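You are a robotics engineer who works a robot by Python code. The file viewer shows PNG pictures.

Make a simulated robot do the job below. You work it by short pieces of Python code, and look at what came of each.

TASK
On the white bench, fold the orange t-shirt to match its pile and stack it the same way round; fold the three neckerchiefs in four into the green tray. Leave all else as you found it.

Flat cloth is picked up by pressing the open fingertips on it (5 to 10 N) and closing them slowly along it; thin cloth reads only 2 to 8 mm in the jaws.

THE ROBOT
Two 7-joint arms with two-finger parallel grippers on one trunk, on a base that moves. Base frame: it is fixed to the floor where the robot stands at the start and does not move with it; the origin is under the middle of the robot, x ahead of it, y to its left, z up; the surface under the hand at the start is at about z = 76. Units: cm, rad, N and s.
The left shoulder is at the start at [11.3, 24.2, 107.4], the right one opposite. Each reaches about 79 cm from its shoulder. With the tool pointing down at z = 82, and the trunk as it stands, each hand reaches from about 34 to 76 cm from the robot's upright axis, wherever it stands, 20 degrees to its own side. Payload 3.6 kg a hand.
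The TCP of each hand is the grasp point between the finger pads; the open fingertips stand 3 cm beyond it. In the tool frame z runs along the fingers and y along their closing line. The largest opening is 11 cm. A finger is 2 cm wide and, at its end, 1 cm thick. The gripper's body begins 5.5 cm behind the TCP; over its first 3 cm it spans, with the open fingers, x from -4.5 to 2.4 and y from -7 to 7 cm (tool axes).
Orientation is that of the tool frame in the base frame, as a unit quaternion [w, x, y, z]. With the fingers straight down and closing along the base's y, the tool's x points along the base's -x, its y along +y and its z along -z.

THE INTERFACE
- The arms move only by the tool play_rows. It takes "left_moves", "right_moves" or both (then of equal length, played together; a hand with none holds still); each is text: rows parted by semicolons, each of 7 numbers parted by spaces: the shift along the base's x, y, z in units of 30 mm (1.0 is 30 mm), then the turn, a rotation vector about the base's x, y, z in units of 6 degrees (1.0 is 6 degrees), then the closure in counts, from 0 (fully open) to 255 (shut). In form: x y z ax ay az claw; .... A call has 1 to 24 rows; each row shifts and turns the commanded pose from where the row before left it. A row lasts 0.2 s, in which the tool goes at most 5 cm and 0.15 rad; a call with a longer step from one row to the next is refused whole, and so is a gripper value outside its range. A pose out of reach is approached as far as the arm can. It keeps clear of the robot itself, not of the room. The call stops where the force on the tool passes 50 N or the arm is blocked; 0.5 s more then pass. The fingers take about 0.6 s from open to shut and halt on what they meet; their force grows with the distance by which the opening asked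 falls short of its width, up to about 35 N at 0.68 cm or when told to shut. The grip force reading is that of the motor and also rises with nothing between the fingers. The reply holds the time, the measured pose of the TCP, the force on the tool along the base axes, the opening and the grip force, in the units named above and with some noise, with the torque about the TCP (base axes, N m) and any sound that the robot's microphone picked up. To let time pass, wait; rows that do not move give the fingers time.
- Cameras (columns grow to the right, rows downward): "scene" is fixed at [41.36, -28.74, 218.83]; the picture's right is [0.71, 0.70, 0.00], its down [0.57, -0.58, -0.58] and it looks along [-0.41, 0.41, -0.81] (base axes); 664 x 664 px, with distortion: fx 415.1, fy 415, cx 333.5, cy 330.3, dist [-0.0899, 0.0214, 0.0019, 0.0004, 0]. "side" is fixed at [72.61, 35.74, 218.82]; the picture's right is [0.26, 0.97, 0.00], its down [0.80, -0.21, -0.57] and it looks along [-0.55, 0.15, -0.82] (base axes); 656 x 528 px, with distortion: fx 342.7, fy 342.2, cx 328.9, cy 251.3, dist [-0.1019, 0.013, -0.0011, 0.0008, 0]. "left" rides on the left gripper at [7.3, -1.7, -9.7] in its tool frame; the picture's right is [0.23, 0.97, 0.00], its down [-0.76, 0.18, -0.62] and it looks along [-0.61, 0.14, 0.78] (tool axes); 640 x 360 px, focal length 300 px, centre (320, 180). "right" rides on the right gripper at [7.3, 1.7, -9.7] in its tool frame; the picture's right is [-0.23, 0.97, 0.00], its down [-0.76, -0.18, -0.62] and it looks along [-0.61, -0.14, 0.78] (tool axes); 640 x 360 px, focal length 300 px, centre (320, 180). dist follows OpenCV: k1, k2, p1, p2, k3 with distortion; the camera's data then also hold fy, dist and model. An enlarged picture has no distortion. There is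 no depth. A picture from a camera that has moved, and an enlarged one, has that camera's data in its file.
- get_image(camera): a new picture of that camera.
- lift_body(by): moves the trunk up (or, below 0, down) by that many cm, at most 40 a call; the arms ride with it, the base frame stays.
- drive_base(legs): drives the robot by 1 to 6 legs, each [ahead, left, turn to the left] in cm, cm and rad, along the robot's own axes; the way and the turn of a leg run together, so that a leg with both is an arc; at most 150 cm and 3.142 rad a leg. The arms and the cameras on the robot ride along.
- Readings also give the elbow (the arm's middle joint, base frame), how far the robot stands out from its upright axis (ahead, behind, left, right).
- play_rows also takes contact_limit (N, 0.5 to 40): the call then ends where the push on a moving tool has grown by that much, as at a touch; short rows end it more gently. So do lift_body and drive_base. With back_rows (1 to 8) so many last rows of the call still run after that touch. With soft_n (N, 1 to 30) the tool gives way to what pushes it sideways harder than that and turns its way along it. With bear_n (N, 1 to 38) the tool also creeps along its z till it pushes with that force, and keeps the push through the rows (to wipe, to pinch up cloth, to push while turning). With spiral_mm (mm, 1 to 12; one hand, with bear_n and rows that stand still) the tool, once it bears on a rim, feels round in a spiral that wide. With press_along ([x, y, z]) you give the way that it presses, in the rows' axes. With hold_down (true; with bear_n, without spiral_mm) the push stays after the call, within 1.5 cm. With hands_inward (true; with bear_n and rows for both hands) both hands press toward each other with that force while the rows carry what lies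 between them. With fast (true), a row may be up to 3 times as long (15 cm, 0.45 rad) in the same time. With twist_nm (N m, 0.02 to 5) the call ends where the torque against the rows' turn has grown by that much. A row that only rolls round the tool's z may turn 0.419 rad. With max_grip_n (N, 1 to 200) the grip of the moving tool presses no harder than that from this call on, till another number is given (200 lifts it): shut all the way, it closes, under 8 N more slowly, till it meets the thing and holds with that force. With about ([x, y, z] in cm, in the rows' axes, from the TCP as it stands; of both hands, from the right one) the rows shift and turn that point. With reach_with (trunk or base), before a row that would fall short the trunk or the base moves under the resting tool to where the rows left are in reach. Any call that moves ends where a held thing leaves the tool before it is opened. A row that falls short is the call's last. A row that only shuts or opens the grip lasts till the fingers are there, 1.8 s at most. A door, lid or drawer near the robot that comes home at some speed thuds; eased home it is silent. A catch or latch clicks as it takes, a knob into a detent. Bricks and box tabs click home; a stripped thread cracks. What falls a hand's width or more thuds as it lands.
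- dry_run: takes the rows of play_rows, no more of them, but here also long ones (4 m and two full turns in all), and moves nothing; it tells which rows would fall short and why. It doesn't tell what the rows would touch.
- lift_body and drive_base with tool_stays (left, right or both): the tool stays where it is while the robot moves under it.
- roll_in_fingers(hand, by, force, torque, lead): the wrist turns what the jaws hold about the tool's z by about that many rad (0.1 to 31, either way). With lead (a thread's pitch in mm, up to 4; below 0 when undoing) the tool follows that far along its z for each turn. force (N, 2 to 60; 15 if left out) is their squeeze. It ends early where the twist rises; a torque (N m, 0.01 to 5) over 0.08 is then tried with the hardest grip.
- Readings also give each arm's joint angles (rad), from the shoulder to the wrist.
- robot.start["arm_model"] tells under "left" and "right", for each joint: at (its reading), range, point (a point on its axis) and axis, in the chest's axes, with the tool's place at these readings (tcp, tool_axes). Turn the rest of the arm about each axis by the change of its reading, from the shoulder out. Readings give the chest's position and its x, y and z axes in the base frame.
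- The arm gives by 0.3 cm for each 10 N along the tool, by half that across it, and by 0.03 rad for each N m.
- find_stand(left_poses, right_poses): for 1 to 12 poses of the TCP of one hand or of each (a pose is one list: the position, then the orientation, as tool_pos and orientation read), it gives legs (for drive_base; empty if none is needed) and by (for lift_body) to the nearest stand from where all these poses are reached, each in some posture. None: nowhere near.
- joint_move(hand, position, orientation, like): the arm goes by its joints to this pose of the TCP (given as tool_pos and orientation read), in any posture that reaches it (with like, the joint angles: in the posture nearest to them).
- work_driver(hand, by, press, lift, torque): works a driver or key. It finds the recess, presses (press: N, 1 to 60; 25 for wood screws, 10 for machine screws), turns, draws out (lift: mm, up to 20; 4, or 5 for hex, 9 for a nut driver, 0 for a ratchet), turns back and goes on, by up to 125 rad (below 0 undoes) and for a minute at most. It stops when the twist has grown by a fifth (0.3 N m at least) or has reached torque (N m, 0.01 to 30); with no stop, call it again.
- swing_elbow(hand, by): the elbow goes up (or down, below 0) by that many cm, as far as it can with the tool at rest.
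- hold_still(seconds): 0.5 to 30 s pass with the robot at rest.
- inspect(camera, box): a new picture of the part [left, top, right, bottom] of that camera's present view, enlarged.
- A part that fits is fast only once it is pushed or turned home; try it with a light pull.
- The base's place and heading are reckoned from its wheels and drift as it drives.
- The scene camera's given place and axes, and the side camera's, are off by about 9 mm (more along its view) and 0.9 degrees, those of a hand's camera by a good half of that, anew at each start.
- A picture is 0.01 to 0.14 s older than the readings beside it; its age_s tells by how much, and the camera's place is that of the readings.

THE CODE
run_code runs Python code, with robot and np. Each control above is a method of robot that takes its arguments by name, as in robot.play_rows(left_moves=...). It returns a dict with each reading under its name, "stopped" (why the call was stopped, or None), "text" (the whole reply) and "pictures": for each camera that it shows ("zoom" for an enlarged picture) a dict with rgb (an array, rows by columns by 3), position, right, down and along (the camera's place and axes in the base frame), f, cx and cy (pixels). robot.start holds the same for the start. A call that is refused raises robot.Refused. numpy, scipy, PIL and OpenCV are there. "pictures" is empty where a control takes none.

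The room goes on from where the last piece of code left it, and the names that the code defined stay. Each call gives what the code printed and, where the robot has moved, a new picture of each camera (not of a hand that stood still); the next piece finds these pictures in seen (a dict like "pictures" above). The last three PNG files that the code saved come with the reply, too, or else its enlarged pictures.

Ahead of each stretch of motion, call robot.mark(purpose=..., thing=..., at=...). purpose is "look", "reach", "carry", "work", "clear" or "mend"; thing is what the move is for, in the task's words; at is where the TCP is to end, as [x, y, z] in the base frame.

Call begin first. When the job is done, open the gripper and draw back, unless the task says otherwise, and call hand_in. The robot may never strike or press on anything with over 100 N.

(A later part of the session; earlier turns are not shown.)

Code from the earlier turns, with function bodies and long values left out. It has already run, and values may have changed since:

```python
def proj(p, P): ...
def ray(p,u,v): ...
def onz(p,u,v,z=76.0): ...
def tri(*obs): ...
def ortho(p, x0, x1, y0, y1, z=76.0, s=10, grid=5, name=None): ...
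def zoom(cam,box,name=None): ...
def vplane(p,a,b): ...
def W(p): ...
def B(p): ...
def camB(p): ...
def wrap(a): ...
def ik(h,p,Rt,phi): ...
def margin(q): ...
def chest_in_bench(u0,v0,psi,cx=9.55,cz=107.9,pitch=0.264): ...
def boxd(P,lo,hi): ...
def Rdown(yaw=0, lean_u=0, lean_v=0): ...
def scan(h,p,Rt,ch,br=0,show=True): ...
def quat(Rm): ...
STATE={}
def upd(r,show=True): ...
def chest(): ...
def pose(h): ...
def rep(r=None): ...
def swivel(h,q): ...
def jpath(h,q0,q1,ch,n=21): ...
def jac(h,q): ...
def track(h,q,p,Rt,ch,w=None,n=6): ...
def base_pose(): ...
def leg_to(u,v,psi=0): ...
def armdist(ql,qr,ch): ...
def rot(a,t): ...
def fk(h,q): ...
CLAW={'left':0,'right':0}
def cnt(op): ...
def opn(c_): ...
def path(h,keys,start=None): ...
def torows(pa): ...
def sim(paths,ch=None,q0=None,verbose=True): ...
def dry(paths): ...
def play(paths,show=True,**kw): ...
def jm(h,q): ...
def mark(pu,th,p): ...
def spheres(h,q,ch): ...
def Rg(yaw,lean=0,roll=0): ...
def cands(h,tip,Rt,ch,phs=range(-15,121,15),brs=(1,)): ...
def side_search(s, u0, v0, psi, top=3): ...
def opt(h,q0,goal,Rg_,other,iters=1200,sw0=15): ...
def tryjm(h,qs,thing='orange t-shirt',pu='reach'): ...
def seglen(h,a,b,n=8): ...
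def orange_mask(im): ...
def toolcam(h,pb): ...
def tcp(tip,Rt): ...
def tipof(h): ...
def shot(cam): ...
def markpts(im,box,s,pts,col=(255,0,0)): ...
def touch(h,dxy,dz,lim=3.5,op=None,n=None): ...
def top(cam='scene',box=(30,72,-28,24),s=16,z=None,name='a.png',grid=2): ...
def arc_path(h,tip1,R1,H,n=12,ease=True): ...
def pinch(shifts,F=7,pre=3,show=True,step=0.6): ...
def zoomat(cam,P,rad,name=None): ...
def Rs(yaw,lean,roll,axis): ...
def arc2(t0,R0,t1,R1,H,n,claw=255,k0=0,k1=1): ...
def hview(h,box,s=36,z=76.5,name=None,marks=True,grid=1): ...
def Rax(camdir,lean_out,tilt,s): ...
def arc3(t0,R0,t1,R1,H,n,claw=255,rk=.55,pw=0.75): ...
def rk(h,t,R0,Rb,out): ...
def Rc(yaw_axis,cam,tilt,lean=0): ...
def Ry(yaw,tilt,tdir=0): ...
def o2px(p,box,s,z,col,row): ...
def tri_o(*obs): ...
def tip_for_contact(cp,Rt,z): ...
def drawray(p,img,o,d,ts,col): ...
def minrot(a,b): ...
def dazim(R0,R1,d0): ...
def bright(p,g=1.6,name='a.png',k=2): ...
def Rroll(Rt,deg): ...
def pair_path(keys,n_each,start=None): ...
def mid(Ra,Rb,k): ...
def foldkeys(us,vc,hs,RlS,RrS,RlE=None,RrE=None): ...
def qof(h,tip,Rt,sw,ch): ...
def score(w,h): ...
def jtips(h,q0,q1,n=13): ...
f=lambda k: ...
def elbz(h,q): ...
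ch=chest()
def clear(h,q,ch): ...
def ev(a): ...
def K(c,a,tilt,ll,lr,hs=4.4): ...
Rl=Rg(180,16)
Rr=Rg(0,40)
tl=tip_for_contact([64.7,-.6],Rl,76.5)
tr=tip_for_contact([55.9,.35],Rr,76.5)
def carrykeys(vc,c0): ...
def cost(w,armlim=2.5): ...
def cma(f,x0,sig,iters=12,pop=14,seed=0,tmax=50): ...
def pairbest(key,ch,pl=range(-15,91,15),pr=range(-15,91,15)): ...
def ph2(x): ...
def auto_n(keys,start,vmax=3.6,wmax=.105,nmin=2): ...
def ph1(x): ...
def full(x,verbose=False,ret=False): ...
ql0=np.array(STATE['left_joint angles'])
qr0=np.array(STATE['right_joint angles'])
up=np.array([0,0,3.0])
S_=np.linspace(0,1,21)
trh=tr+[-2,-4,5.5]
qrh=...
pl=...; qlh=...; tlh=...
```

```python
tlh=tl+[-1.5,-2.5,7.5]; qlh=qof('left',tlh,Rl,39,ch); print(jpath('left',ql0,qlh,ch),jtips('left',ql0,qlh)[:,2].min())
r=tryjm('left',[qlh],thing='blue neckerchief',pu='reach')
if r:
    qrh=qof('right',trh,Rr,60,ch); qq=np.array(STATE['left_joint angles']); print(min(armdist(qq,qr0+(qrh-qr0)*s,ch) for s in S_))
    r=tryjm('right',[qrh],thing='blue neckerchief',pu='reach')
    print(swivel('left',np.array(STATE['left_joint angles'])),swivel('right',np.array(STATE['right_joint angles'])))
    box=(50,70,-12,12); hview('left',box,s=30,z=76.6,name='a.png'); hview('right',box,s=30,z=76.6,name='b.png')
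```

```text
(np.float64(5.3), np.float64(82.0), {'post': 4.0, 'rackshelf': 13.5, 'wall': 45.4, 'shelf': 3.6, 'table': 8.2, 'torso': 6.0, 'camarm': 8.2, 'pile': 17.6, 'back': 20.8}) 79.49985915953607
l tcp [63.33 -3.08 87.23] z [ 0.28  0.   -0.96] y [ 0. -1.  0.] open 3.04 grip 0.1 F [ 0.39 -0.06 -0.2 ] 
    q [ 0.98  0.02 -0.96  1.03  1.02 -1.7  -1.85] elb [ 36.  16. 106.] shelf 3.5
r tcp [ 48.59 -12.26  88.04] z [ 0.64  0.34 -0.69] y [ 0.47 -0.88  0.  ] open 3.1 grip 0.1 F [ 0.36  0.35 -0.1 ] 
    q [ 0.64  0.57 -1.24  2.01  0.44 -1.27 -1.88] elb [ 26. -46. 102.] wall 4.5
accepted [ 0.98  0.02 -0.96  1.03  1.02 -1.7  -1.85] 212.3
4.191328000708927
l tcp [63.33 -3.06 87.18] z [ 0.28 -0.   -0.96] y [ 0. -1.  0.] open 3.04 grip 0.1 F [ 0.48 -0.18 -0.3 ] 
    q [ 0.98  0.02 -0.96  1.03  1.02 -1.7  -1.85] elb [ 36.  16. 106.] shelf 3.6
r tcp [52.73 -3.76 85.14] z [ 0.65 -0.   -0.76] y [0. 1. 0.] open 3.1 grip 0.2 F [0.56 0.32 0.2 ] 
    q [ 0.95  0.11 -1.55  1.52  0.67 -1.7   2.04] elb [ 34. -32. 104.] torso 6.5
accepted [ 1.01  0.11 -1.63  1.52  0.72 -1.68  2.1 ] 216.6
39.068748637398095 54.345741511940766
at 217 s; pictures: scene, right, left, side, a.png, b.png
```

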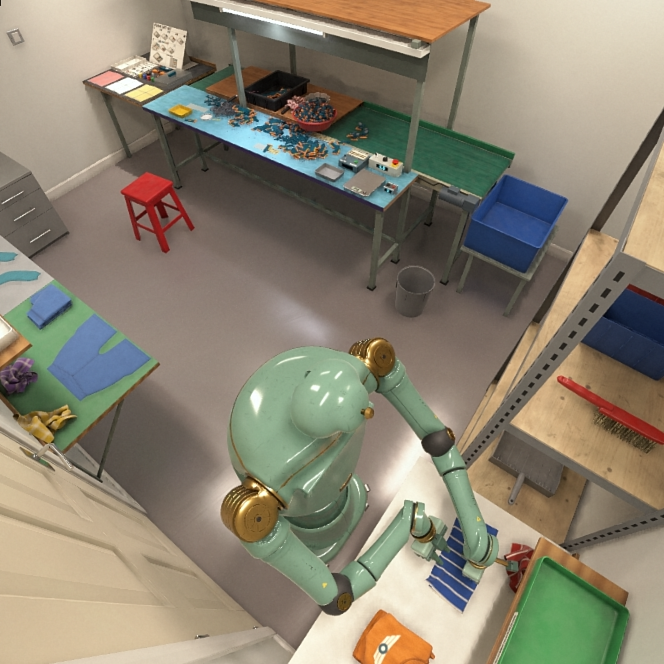

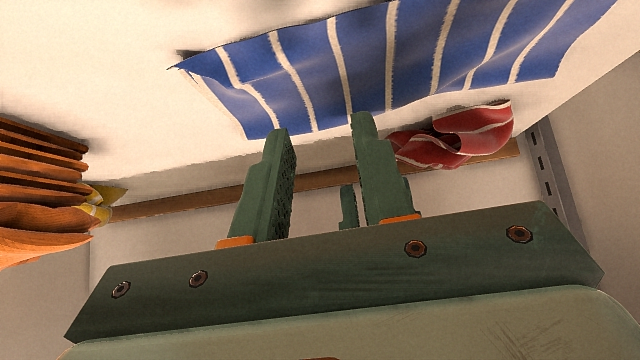

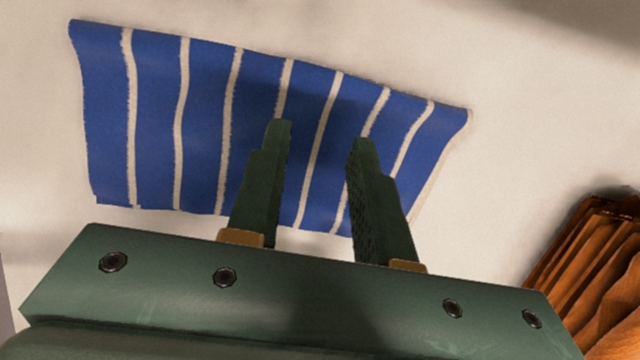

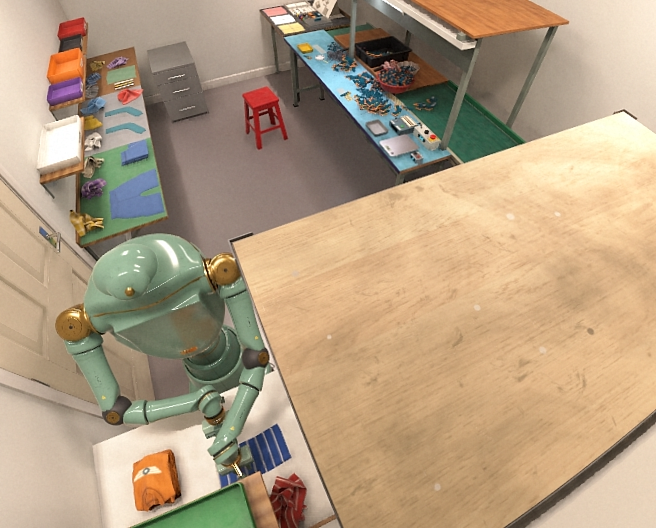

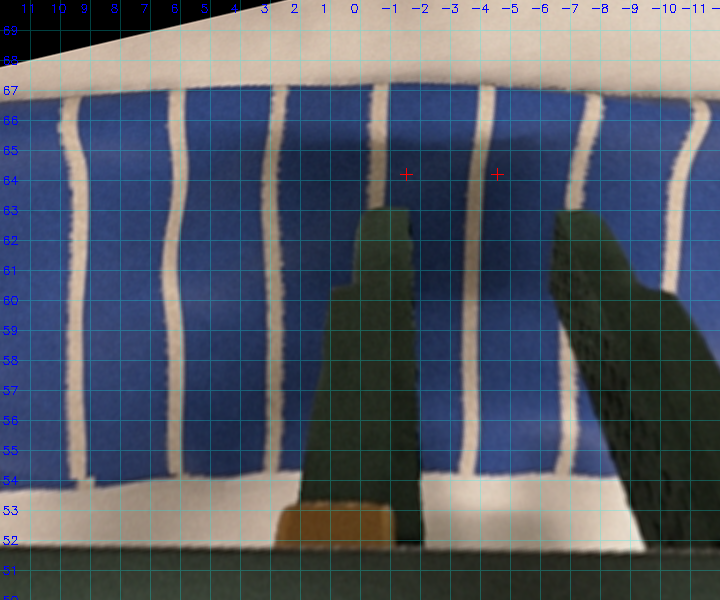

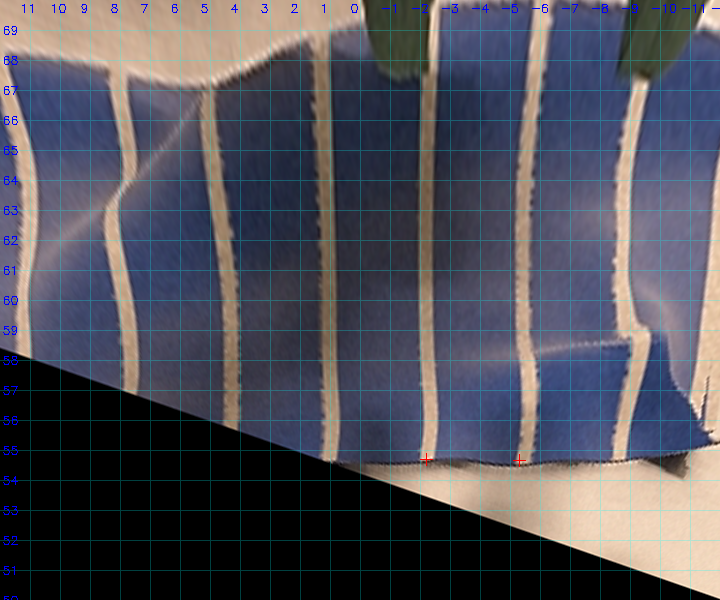

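```python
LOFF=np.array([0,-1.35,0])
tl=tip_for_contact([64.5,-.5],Rl,76.5); tr=tip_for_contact([56.0,.9],Rr,76.5); print(tl,tr)
pl=path('left',[(4,tcp(tl+[0,0,2.6],Rl),Rl,3.),(2,tcp(tl+[0,0,.7],Rl),Rl,3.)]); pr=path('right',[(4,tcp(tr+[0,0,2.6],Rr),Rr,3.),(2,tcp(tr+[0,0,.7],Rr),Rr,3.)])
Q,w=sim({'left':pl,'right':pr})
mark('reach','blue neckerchief',tcp(tr,Rr)); r=play({'left':pl,'right':pr},show=False)
print(r['stopped'])
if not r['stopped']:
    r=pinch({'left':np.zeros(3),'right':np.zeros(3)},pre=4); print(tipof('left'),tipof('right'))
    zd=zoomat('side',[60,0,78],14,'a.png')
```

```text
[65.46 -0.5  76.78] [56.77  0.9  77.14]
sim 6 rows {'l.post': (4.92, 3), 'l.shelf': (4.72, 2), 'r.torso': (2.96, 6), 'arms': (1.42, 4)}
    left [ 0.98 -0.02 -1.01  0.72  0.93 -1.36 -2.08] sw 42
    right [ 0.94 -0.11 -1.63  1.09  0.57 -1.41  1.97] sw 56
None
   left_mean force : [-0.59, -0.33, 6.24]
   right_mean force : [1.89, 0.48, 6.22]
   left joints allow a turn about the tool's z of : [0.873, -3.316]
   right joints allow a turn about the tool's z of : [1.396, -2.967]
l tcp [64.63 -0.51 79.58] z [ 0.28  0.   -0.96] y [-0. -1. -0.] open 0.77 grip 18.5 F [-1.46 -0.27  6.7 ] 
    q [ 0.98 -0.04 -1.01  0.67  0.91 -1.32 -2.11] elb [ 36.  14. 106.] torso 5.0
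r tcp [54.79  1.01 79.38] z [ 0.64 -0.   -0.76] y [-0.  1. -0.] open 0.2 grip 34.7 F [2.28 0.34 5.8 ] 
    q [ 0.93 -0.12 -1.62  1.06  0.55 -1.39  1.96] elb [ 33. -24. 104.] torso 2.6
[65.46 -0.5  76.7 ] [56.72  1.01 77.09]
at 226 s; pictures: scene, right, left, side, a.png
```

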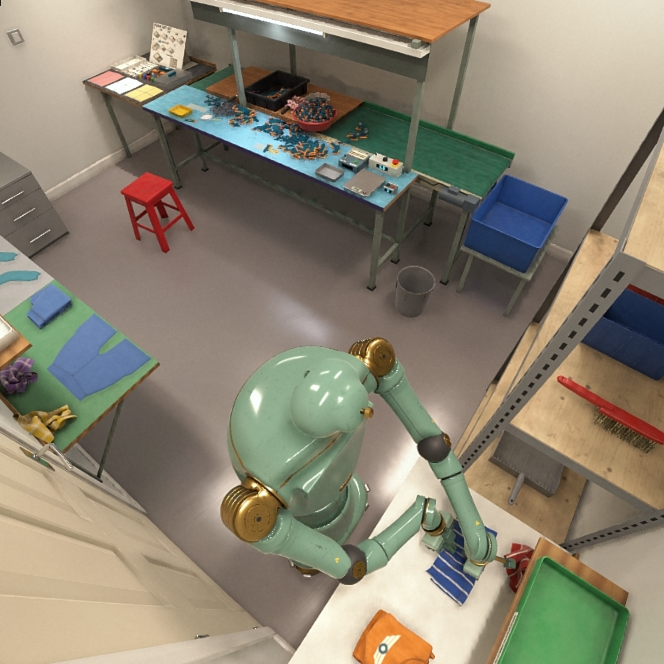

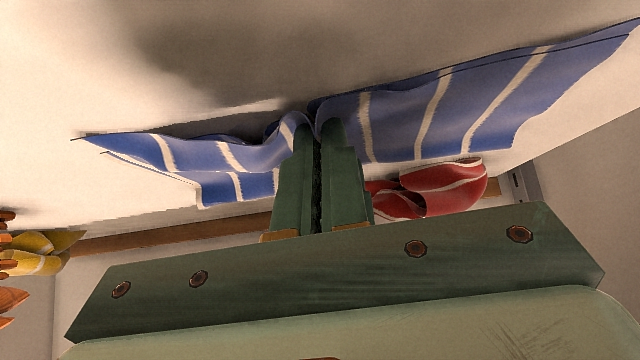

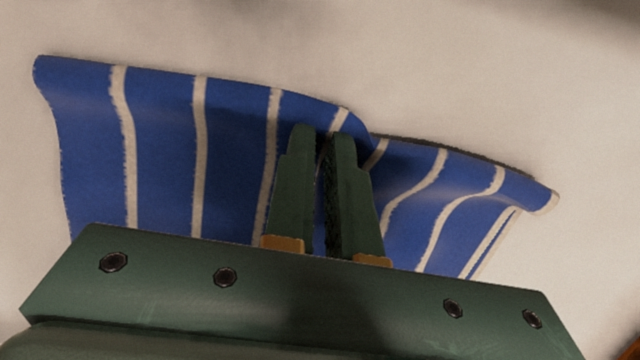

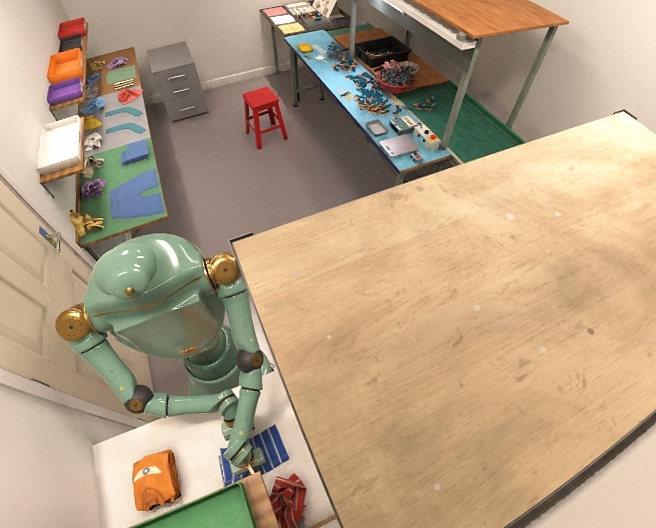

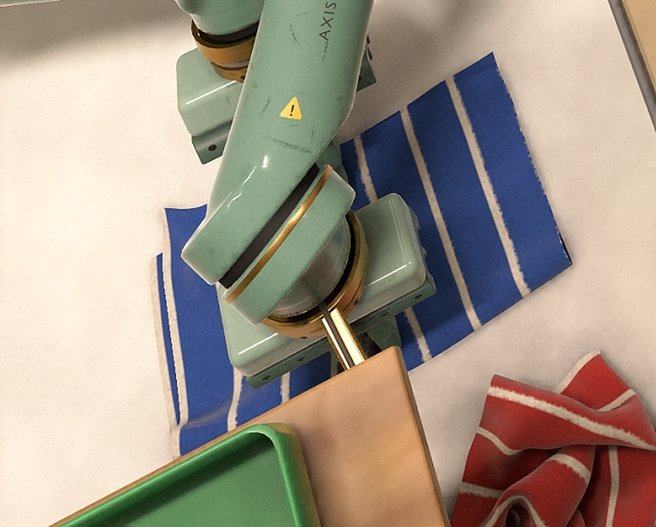

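```python
upd(robot.hold_still(seconds=.5))
zl=zoomat('left',tipof('left'),4); bright(zl,1.8,'a.png'); zr=zoomat('right',tipof('right'),4); bright(zr,1.6,'b.png')
```

```text
left_mean force : [-1.1, -0.6, 6.9]
   right_mean force : [2.6, 1.09, 5.37]
l tcp [64.63 -0.51 79.58] z [ 0.28  0.   -0.96] y [-0. -1. -0.] open 0.77 grip 18.6 F [-1.07 -0.34  6.9 ] 
    q [ 0.98 -0.04 -1.01  0.67  0.91 -1.32 -2.11] elb [ 36.  14. 106.] torso 5.0
r tcp [54.79  1.01 79.39] z [ 0.64 -0.   -0.76] y [-0.  1. -0.] open 0.2 grip 34.9 F [2.63 0.59 5.3 ] 
    q [ 0.93 -0.12 -1.62  1.06  0.55 -1.39  1.96] elb [ 33. -24. 104.] torso 2.6
at 226 s; pictures: scene, side, a.png, b.png
```

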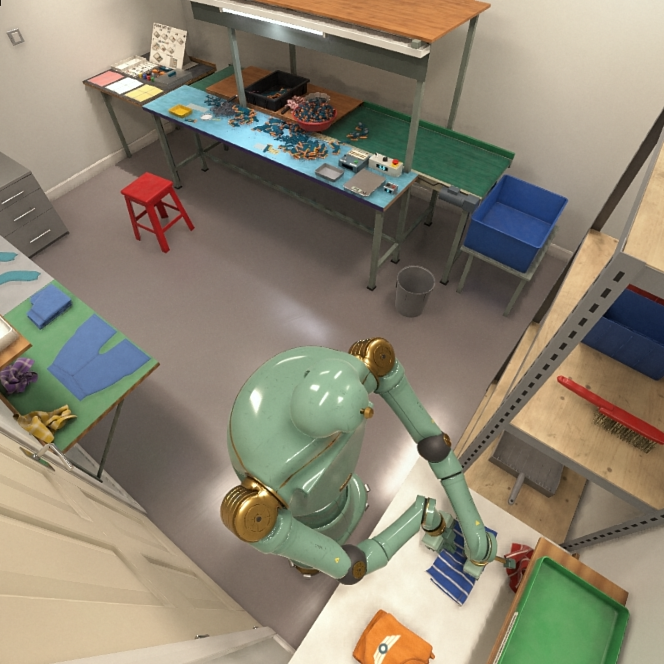

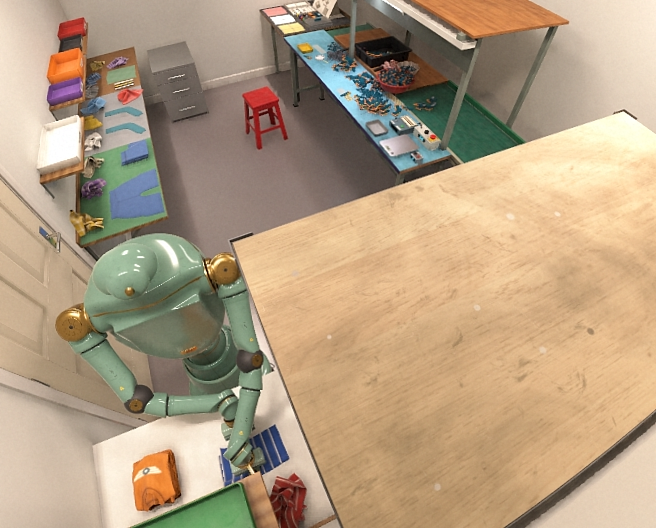

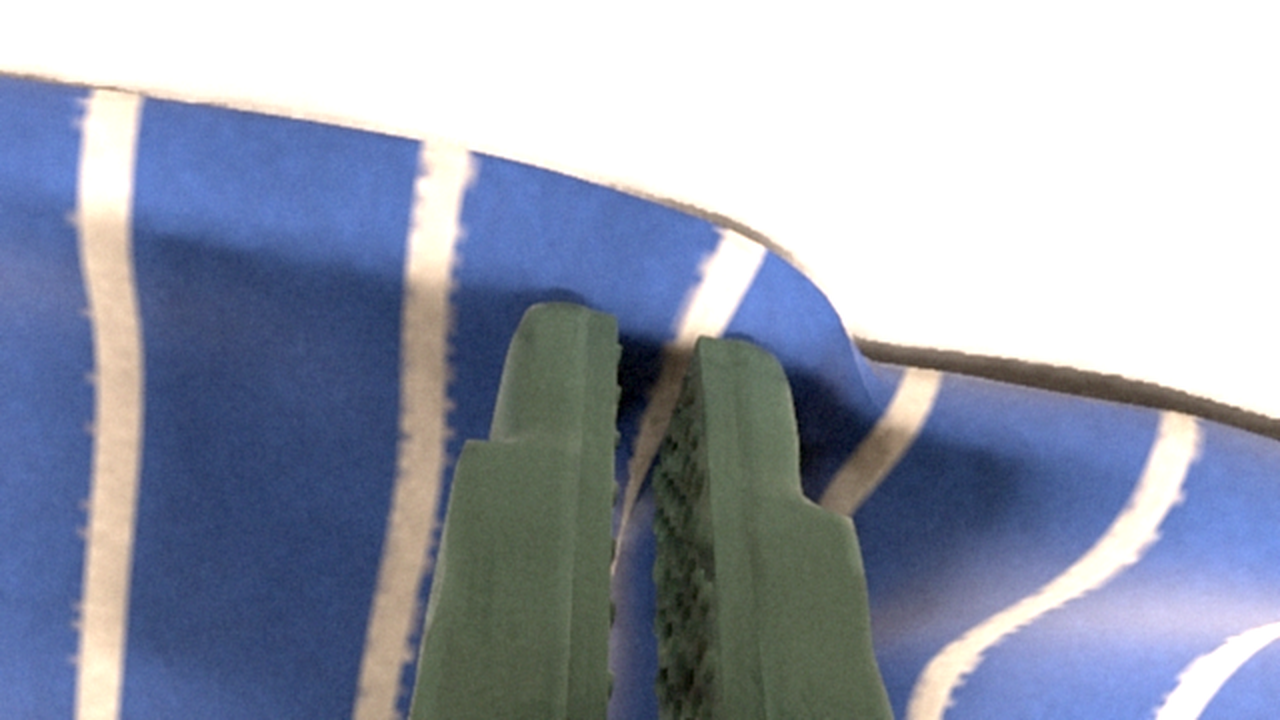

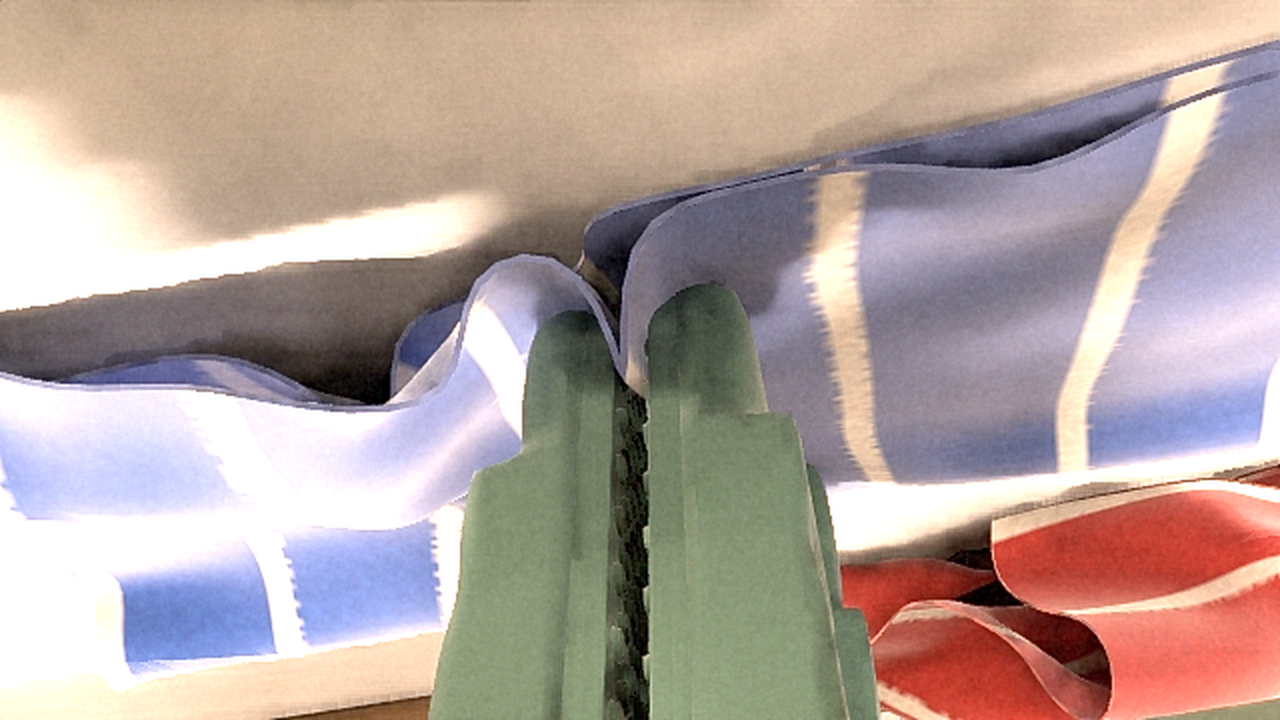

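```python
print(CLAW)
pl=path('left',[(3,pose('left')[0]+[-.8,0,2.5],None,0)]); pr=path('right',[(3,pose('right')[0]+[-.8,0,2.5],None,0)])
mark('carry','blue neckerchief',pr[-1][0]); r=play({'left':pl,'right':pr})
zl=zoomat('left',tipof('left'),6); bright(zl,1.8,'a.png'); zr=zoomat('right',tipof('right'),5); bright(zr,1.6,'b.png')
```

```text
{'left': 255, 'right': 255}
   left joints allow a turn about the tool's z of : [1.047, -2.094]
   right joints allow a turn about the tool's z of : [1.396, -3.142]
l tcp [63.8  -0.42 81.65] z [ 0.27  0.   -0.96] y [-0. -1. -0.] open 0.13 grip 34.6 F [ 0.31  0.05 -0.3 ] 
    q [ 0.95  0.03 -0.99  0.87  0.94 -1.47 -2.  ] elb [ 35.  16. 106.] post 4.8
r tcp [53.99  0.91 81.59] z [ 0.64  0.   -0.77] y [-0.  1. -0.] open 0.2 grip 34.8 F [ 0.51  0.02 -0.1 ] 
    q [ 0.93 -0.08 -1.58  1.19  0.58 -1.51  1.98] elb [ 34. -26. 104.] torso 3.3
at 228 s; pictures: scene, right, left, side, a.png, b.png
```

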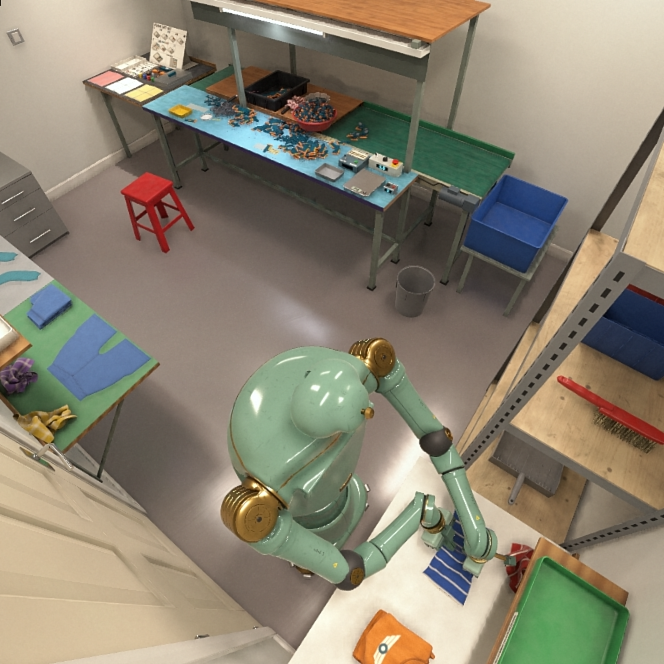

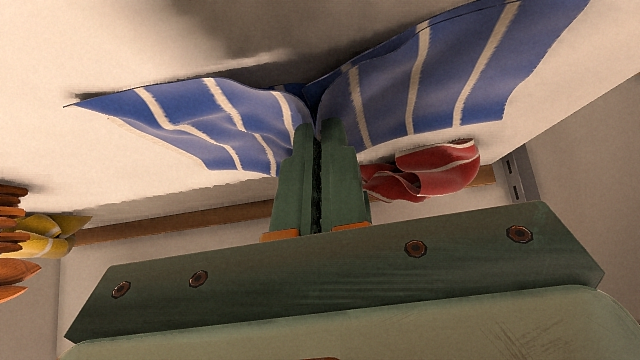

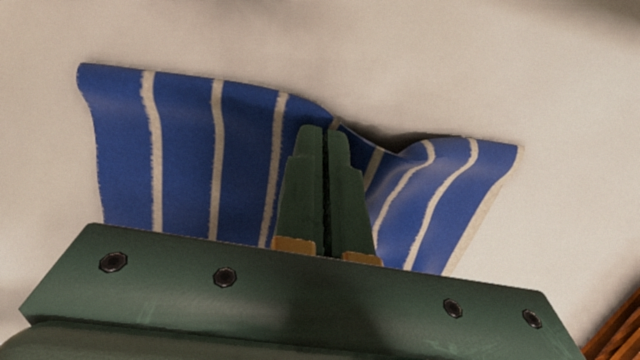

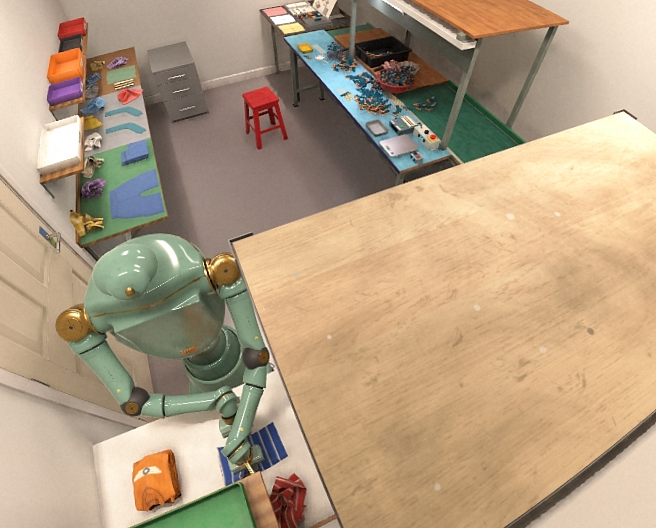

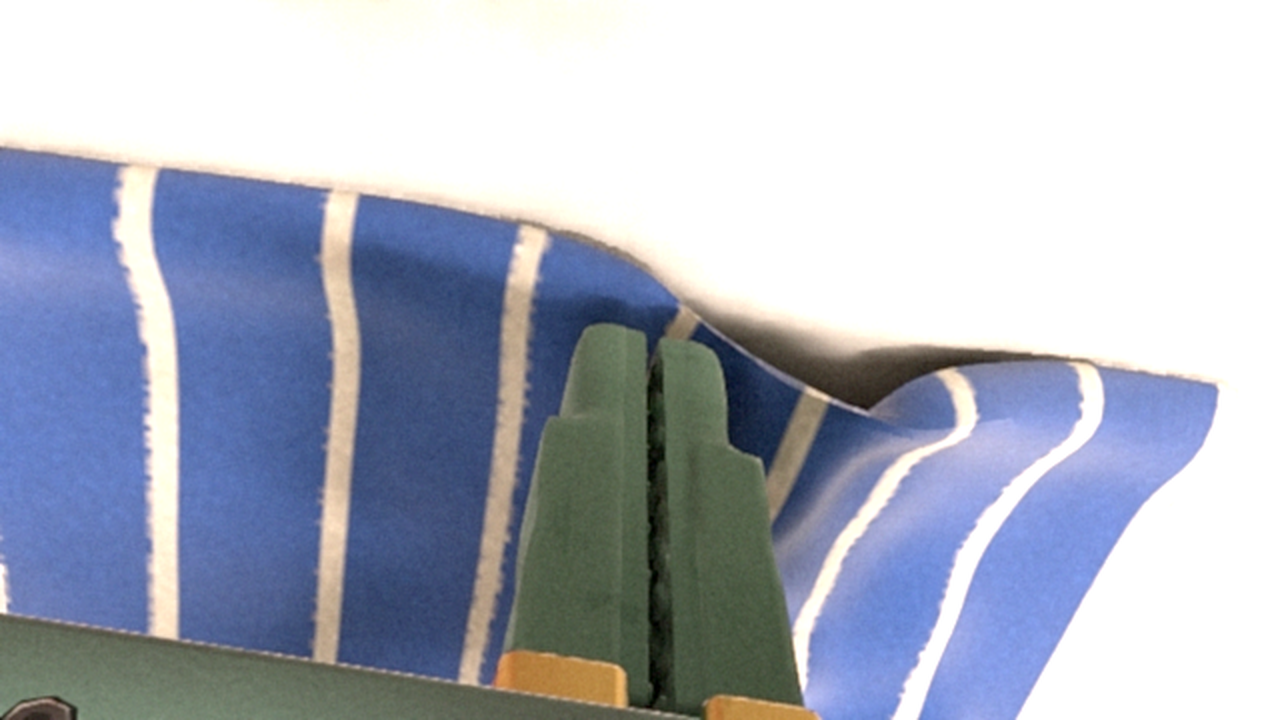

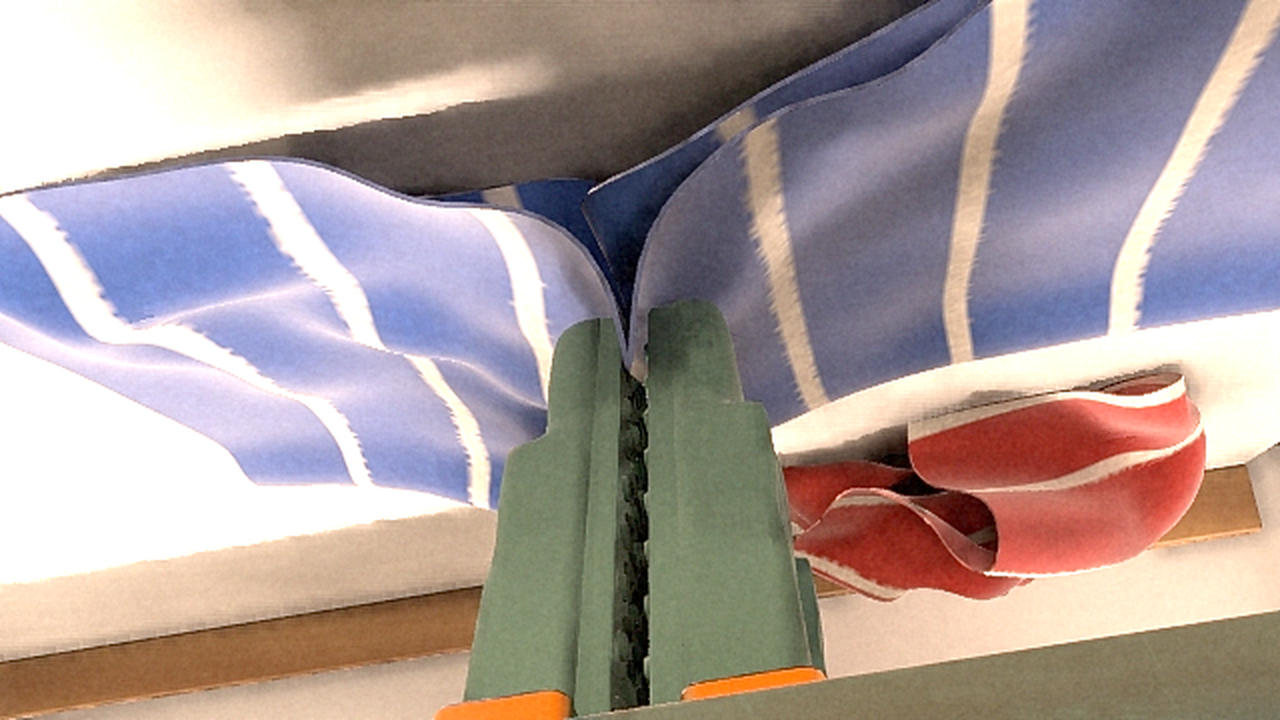

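```python
box=(56,70,-14,14); L=hview('left',box,s=40,z=76.6,name='a.png')
zs=zoomat('scene',[61,-3,78],13); bright(zs,1.1,'b.png',2)
zd=zoomat('side',[61,-1,78],13); bright(zd,1.1,'c.png',2)
```

```text
at 228 s; pictures: a.png, b.png, c.png
```

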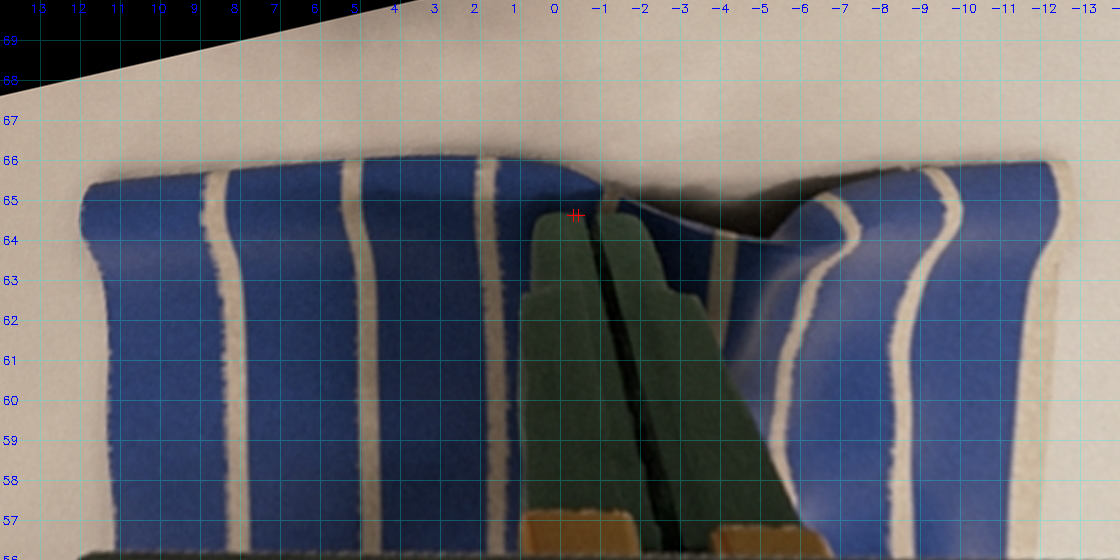

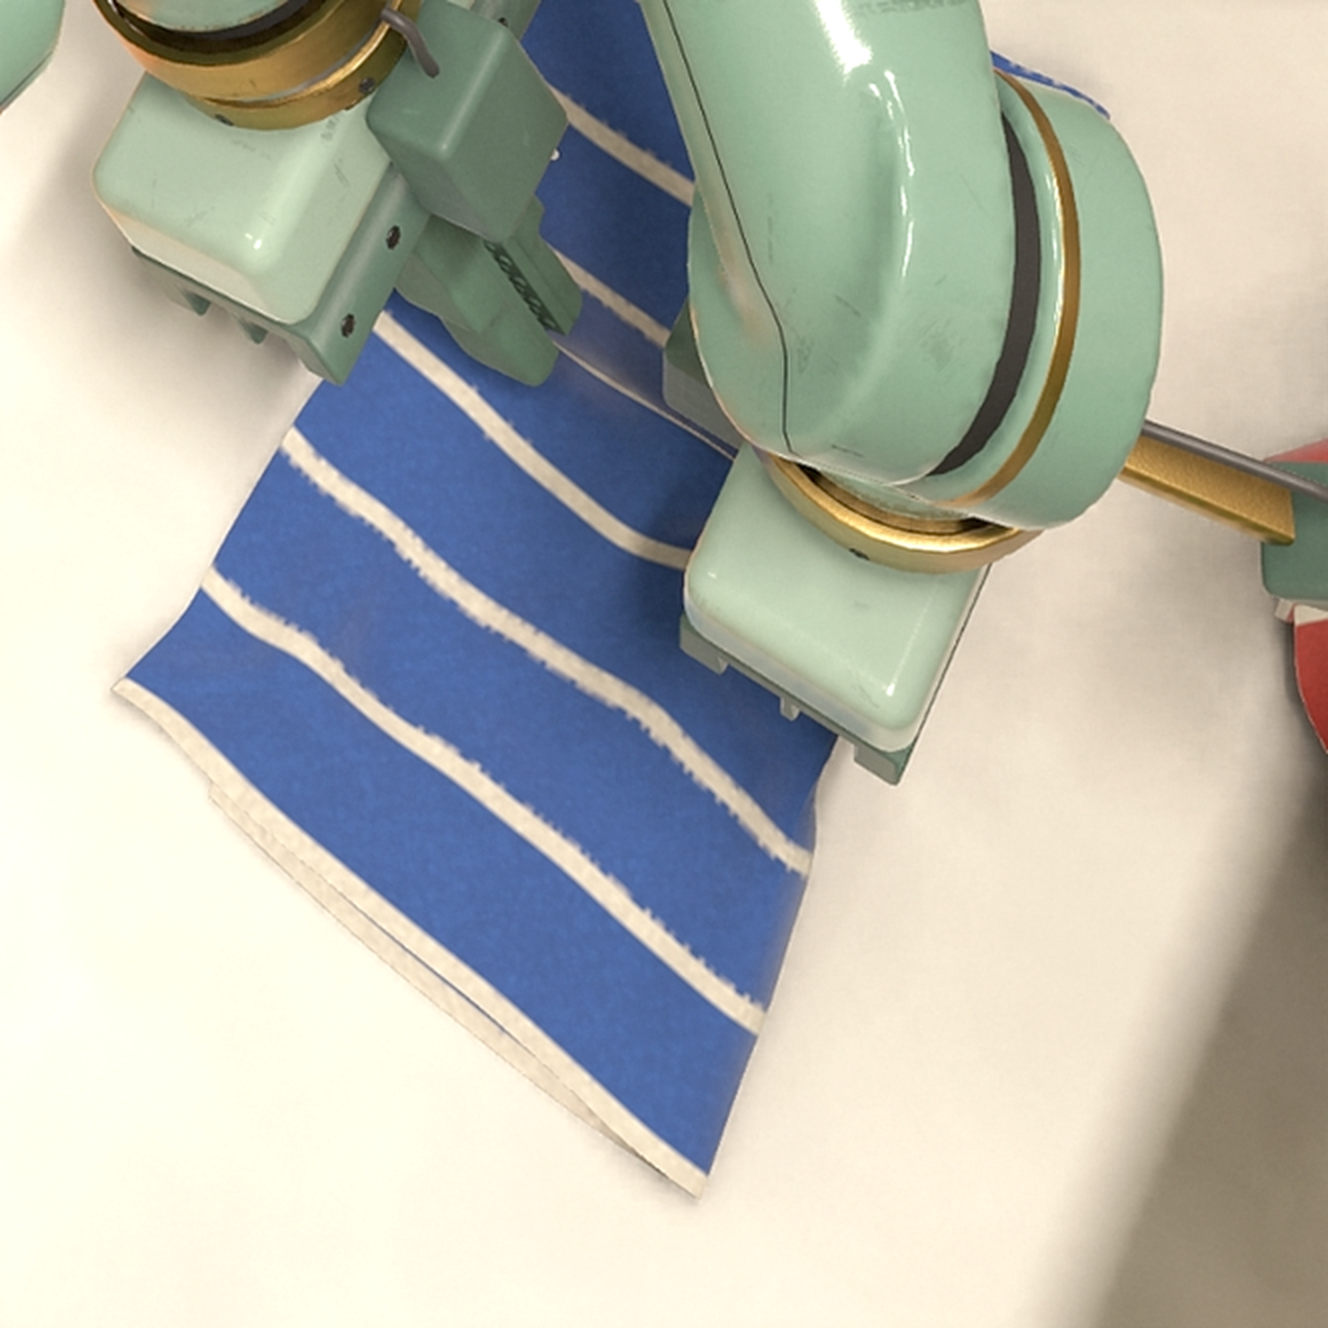

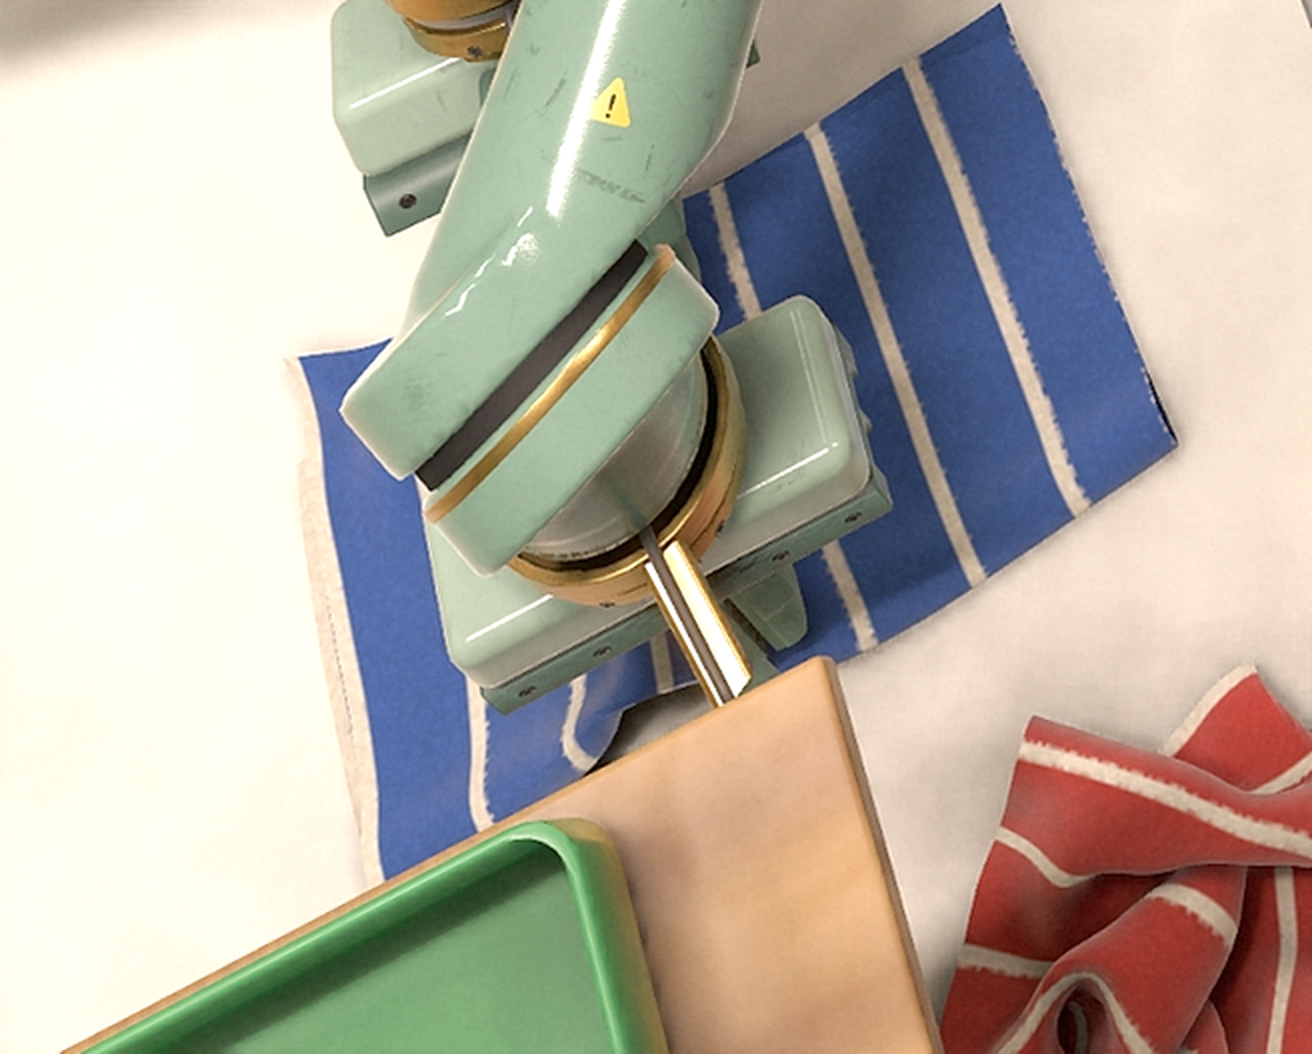

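```python
T0l=B(STATE['left_ft_torque']); F0l=B(STATE['left_contact_force']); print(T0l,F0l)
tl2=tip_for_contact([63.1,-1.5],Rl,76.5)
pl=path('left',[(2,tcp(tl2+[0,0,2.6],Rl),Rl,4.2),(1,None,None,None),(3,tcp(tl2+[0,0,.4],Rl),Rl,4.2)]); pr=path('right',[(3,pose('right')[0]+[-.3,-.3,-.6],None,0),(3,pose('right')[0]+[-.4,-.4,-1.2],None,0)])
Q,w=sim({'left':pl,'right':pr})
mark('mend','blue neckerchief',tcp(tl2,Rl)); r=play({'left':pl,'right':pr},show=False)
p,Rt=pose('left'); r=play({'left':[(p,Rt,CLAW['left'])]*5},bear_n=9,press_along=[0,0,-1])
Tq=B(STATE['left_ft_torque'])-T0l; Fq=B(STATE['left_contact_force'])-F0l; print(Tq,Fq,'load offset v (cm)',(Tq[0]*100-2.9*Fq[1])/Fq[2])
zl=zoomat('left',tipof('left'),6); bright(zl,1.8,'a.png')
```

```text
[0.   0.03 0.  ] [ 0.31  0.05 -0.3 ]
sim 6 rows {'r.torso': (3.26, 6), 'arms': (1.2, 6)}
    left [ 0.94 -0.01 -1.01  0.8   0.91 -1.4  -2.02] sw 41
    right [ 0.92 -0.07 -1.6   1.17  0.56 -1.48  1.98] sw 53
   left_mean force : [0.25, 0.64, 4.04]
   right_mean force : [0.7, 0.21, -0.12]
   left joints allow a turn about the tool's z of : [1.047, -1.92]
l tcp [63.29 -1.56 79.57] z [ 0.28 -0.   -0.96] y [-0. -1.  0.] open 4.12 grip 0.0 F [-0.43  1.08 10.1 ] 
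    q [ 0.94 -0.02 -1.01  0.78  0.9  -1.37 -2.03] elb [ 35.  14. 105.] torso 5.0
r tcp [53.53  0.52 80.38] z [ 0.64  0.   -0.77] y [-0.  1. -0.] open 0.2 grip 35.2 F [ 0.74  0.19 -0.2 ] 
    q [ 0.91 -0.07 -1.59  1.18  0.56 -1.48  1.98] elb [ 33. -26. 104.] torso 3.2
[0.05 0.05 0.  ] [-0.75  1.03 10.4 ] load offset v (cm) 0.18352509994004484
at 230 s; pictures: scene, right, left, side, a.png
```

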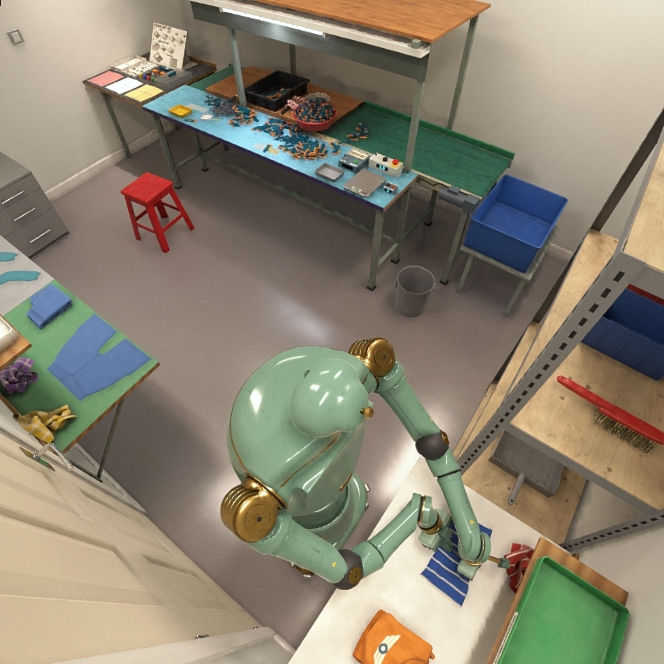

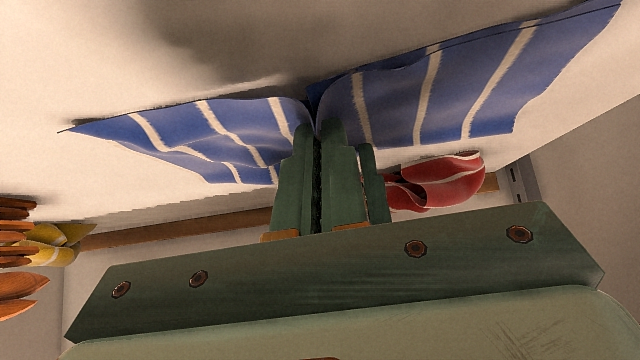

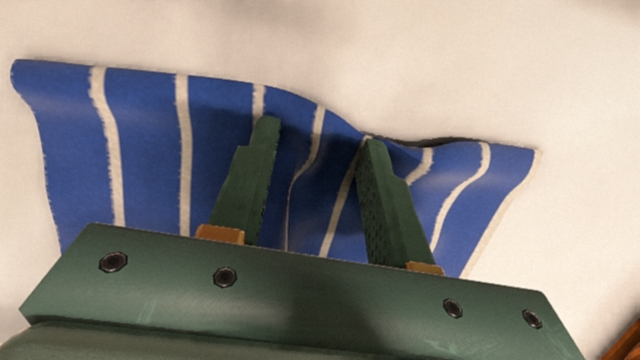

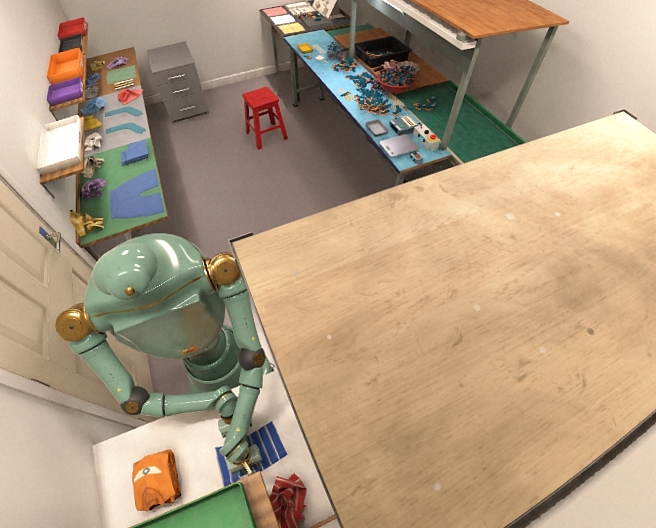

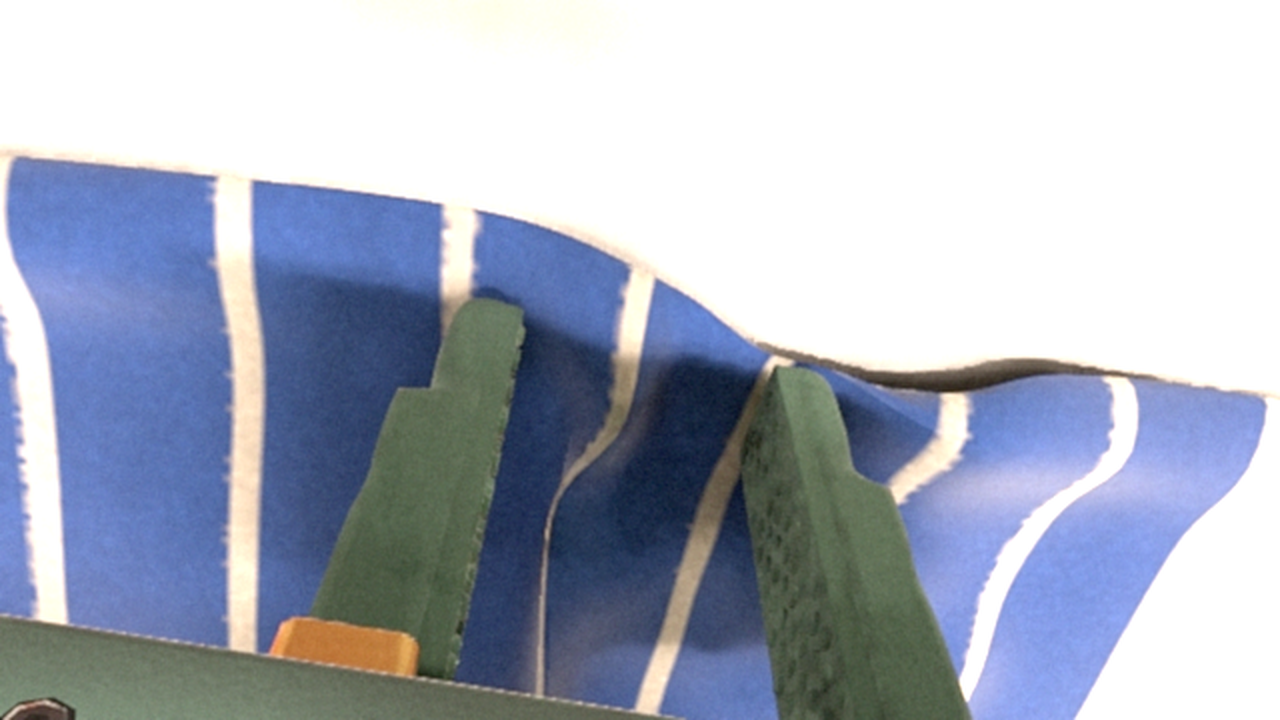

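```python
mark('mend','blue neckerchief',pose('left')[0])
r=pinch({'left':np.zeros(3)},F=8,pre=1,step=.5)
zl=zoomat('left',tipof('left'),6); bright(zl,1.8,'a.png'); print(tipof('left'))
```

```text
left_mean force : [0.17, 0.32, 8.06]
   right_mean force : [0.72, 0.19, -0.17]
   left joints allow a turn about the tool's z of : [1.047, -1.92]
l tcp [63.24 -1.68 79.61] z [ 0.29 -0.01 -0.96] y [ 0.   -1.    0.01] open 0.43 grip 34.7 F [ 0.68 -0.82  7.9 ] 
    q [ 0.94 -0.01 -1.01  0.8   0.89 -1.38 -2.02] elb [ 35.  14. 105.] torso 5.0
r tcp [53.54  0.51 80.38] z [ 0.64 -0.   -0.77] y [-0.  1. -0.] open 0.2 grip 35.3 F [ 0.75  0.28 -0.2 ] 
    q [ 0.91 -0.07 -1.59  1.18  0.56 -1.48  1.98] elb [ 33. -26. 104.] torso 3.2
[64.1  -1.7  76.73]
at 235 s; pictures: scene, left, side, a.png
```

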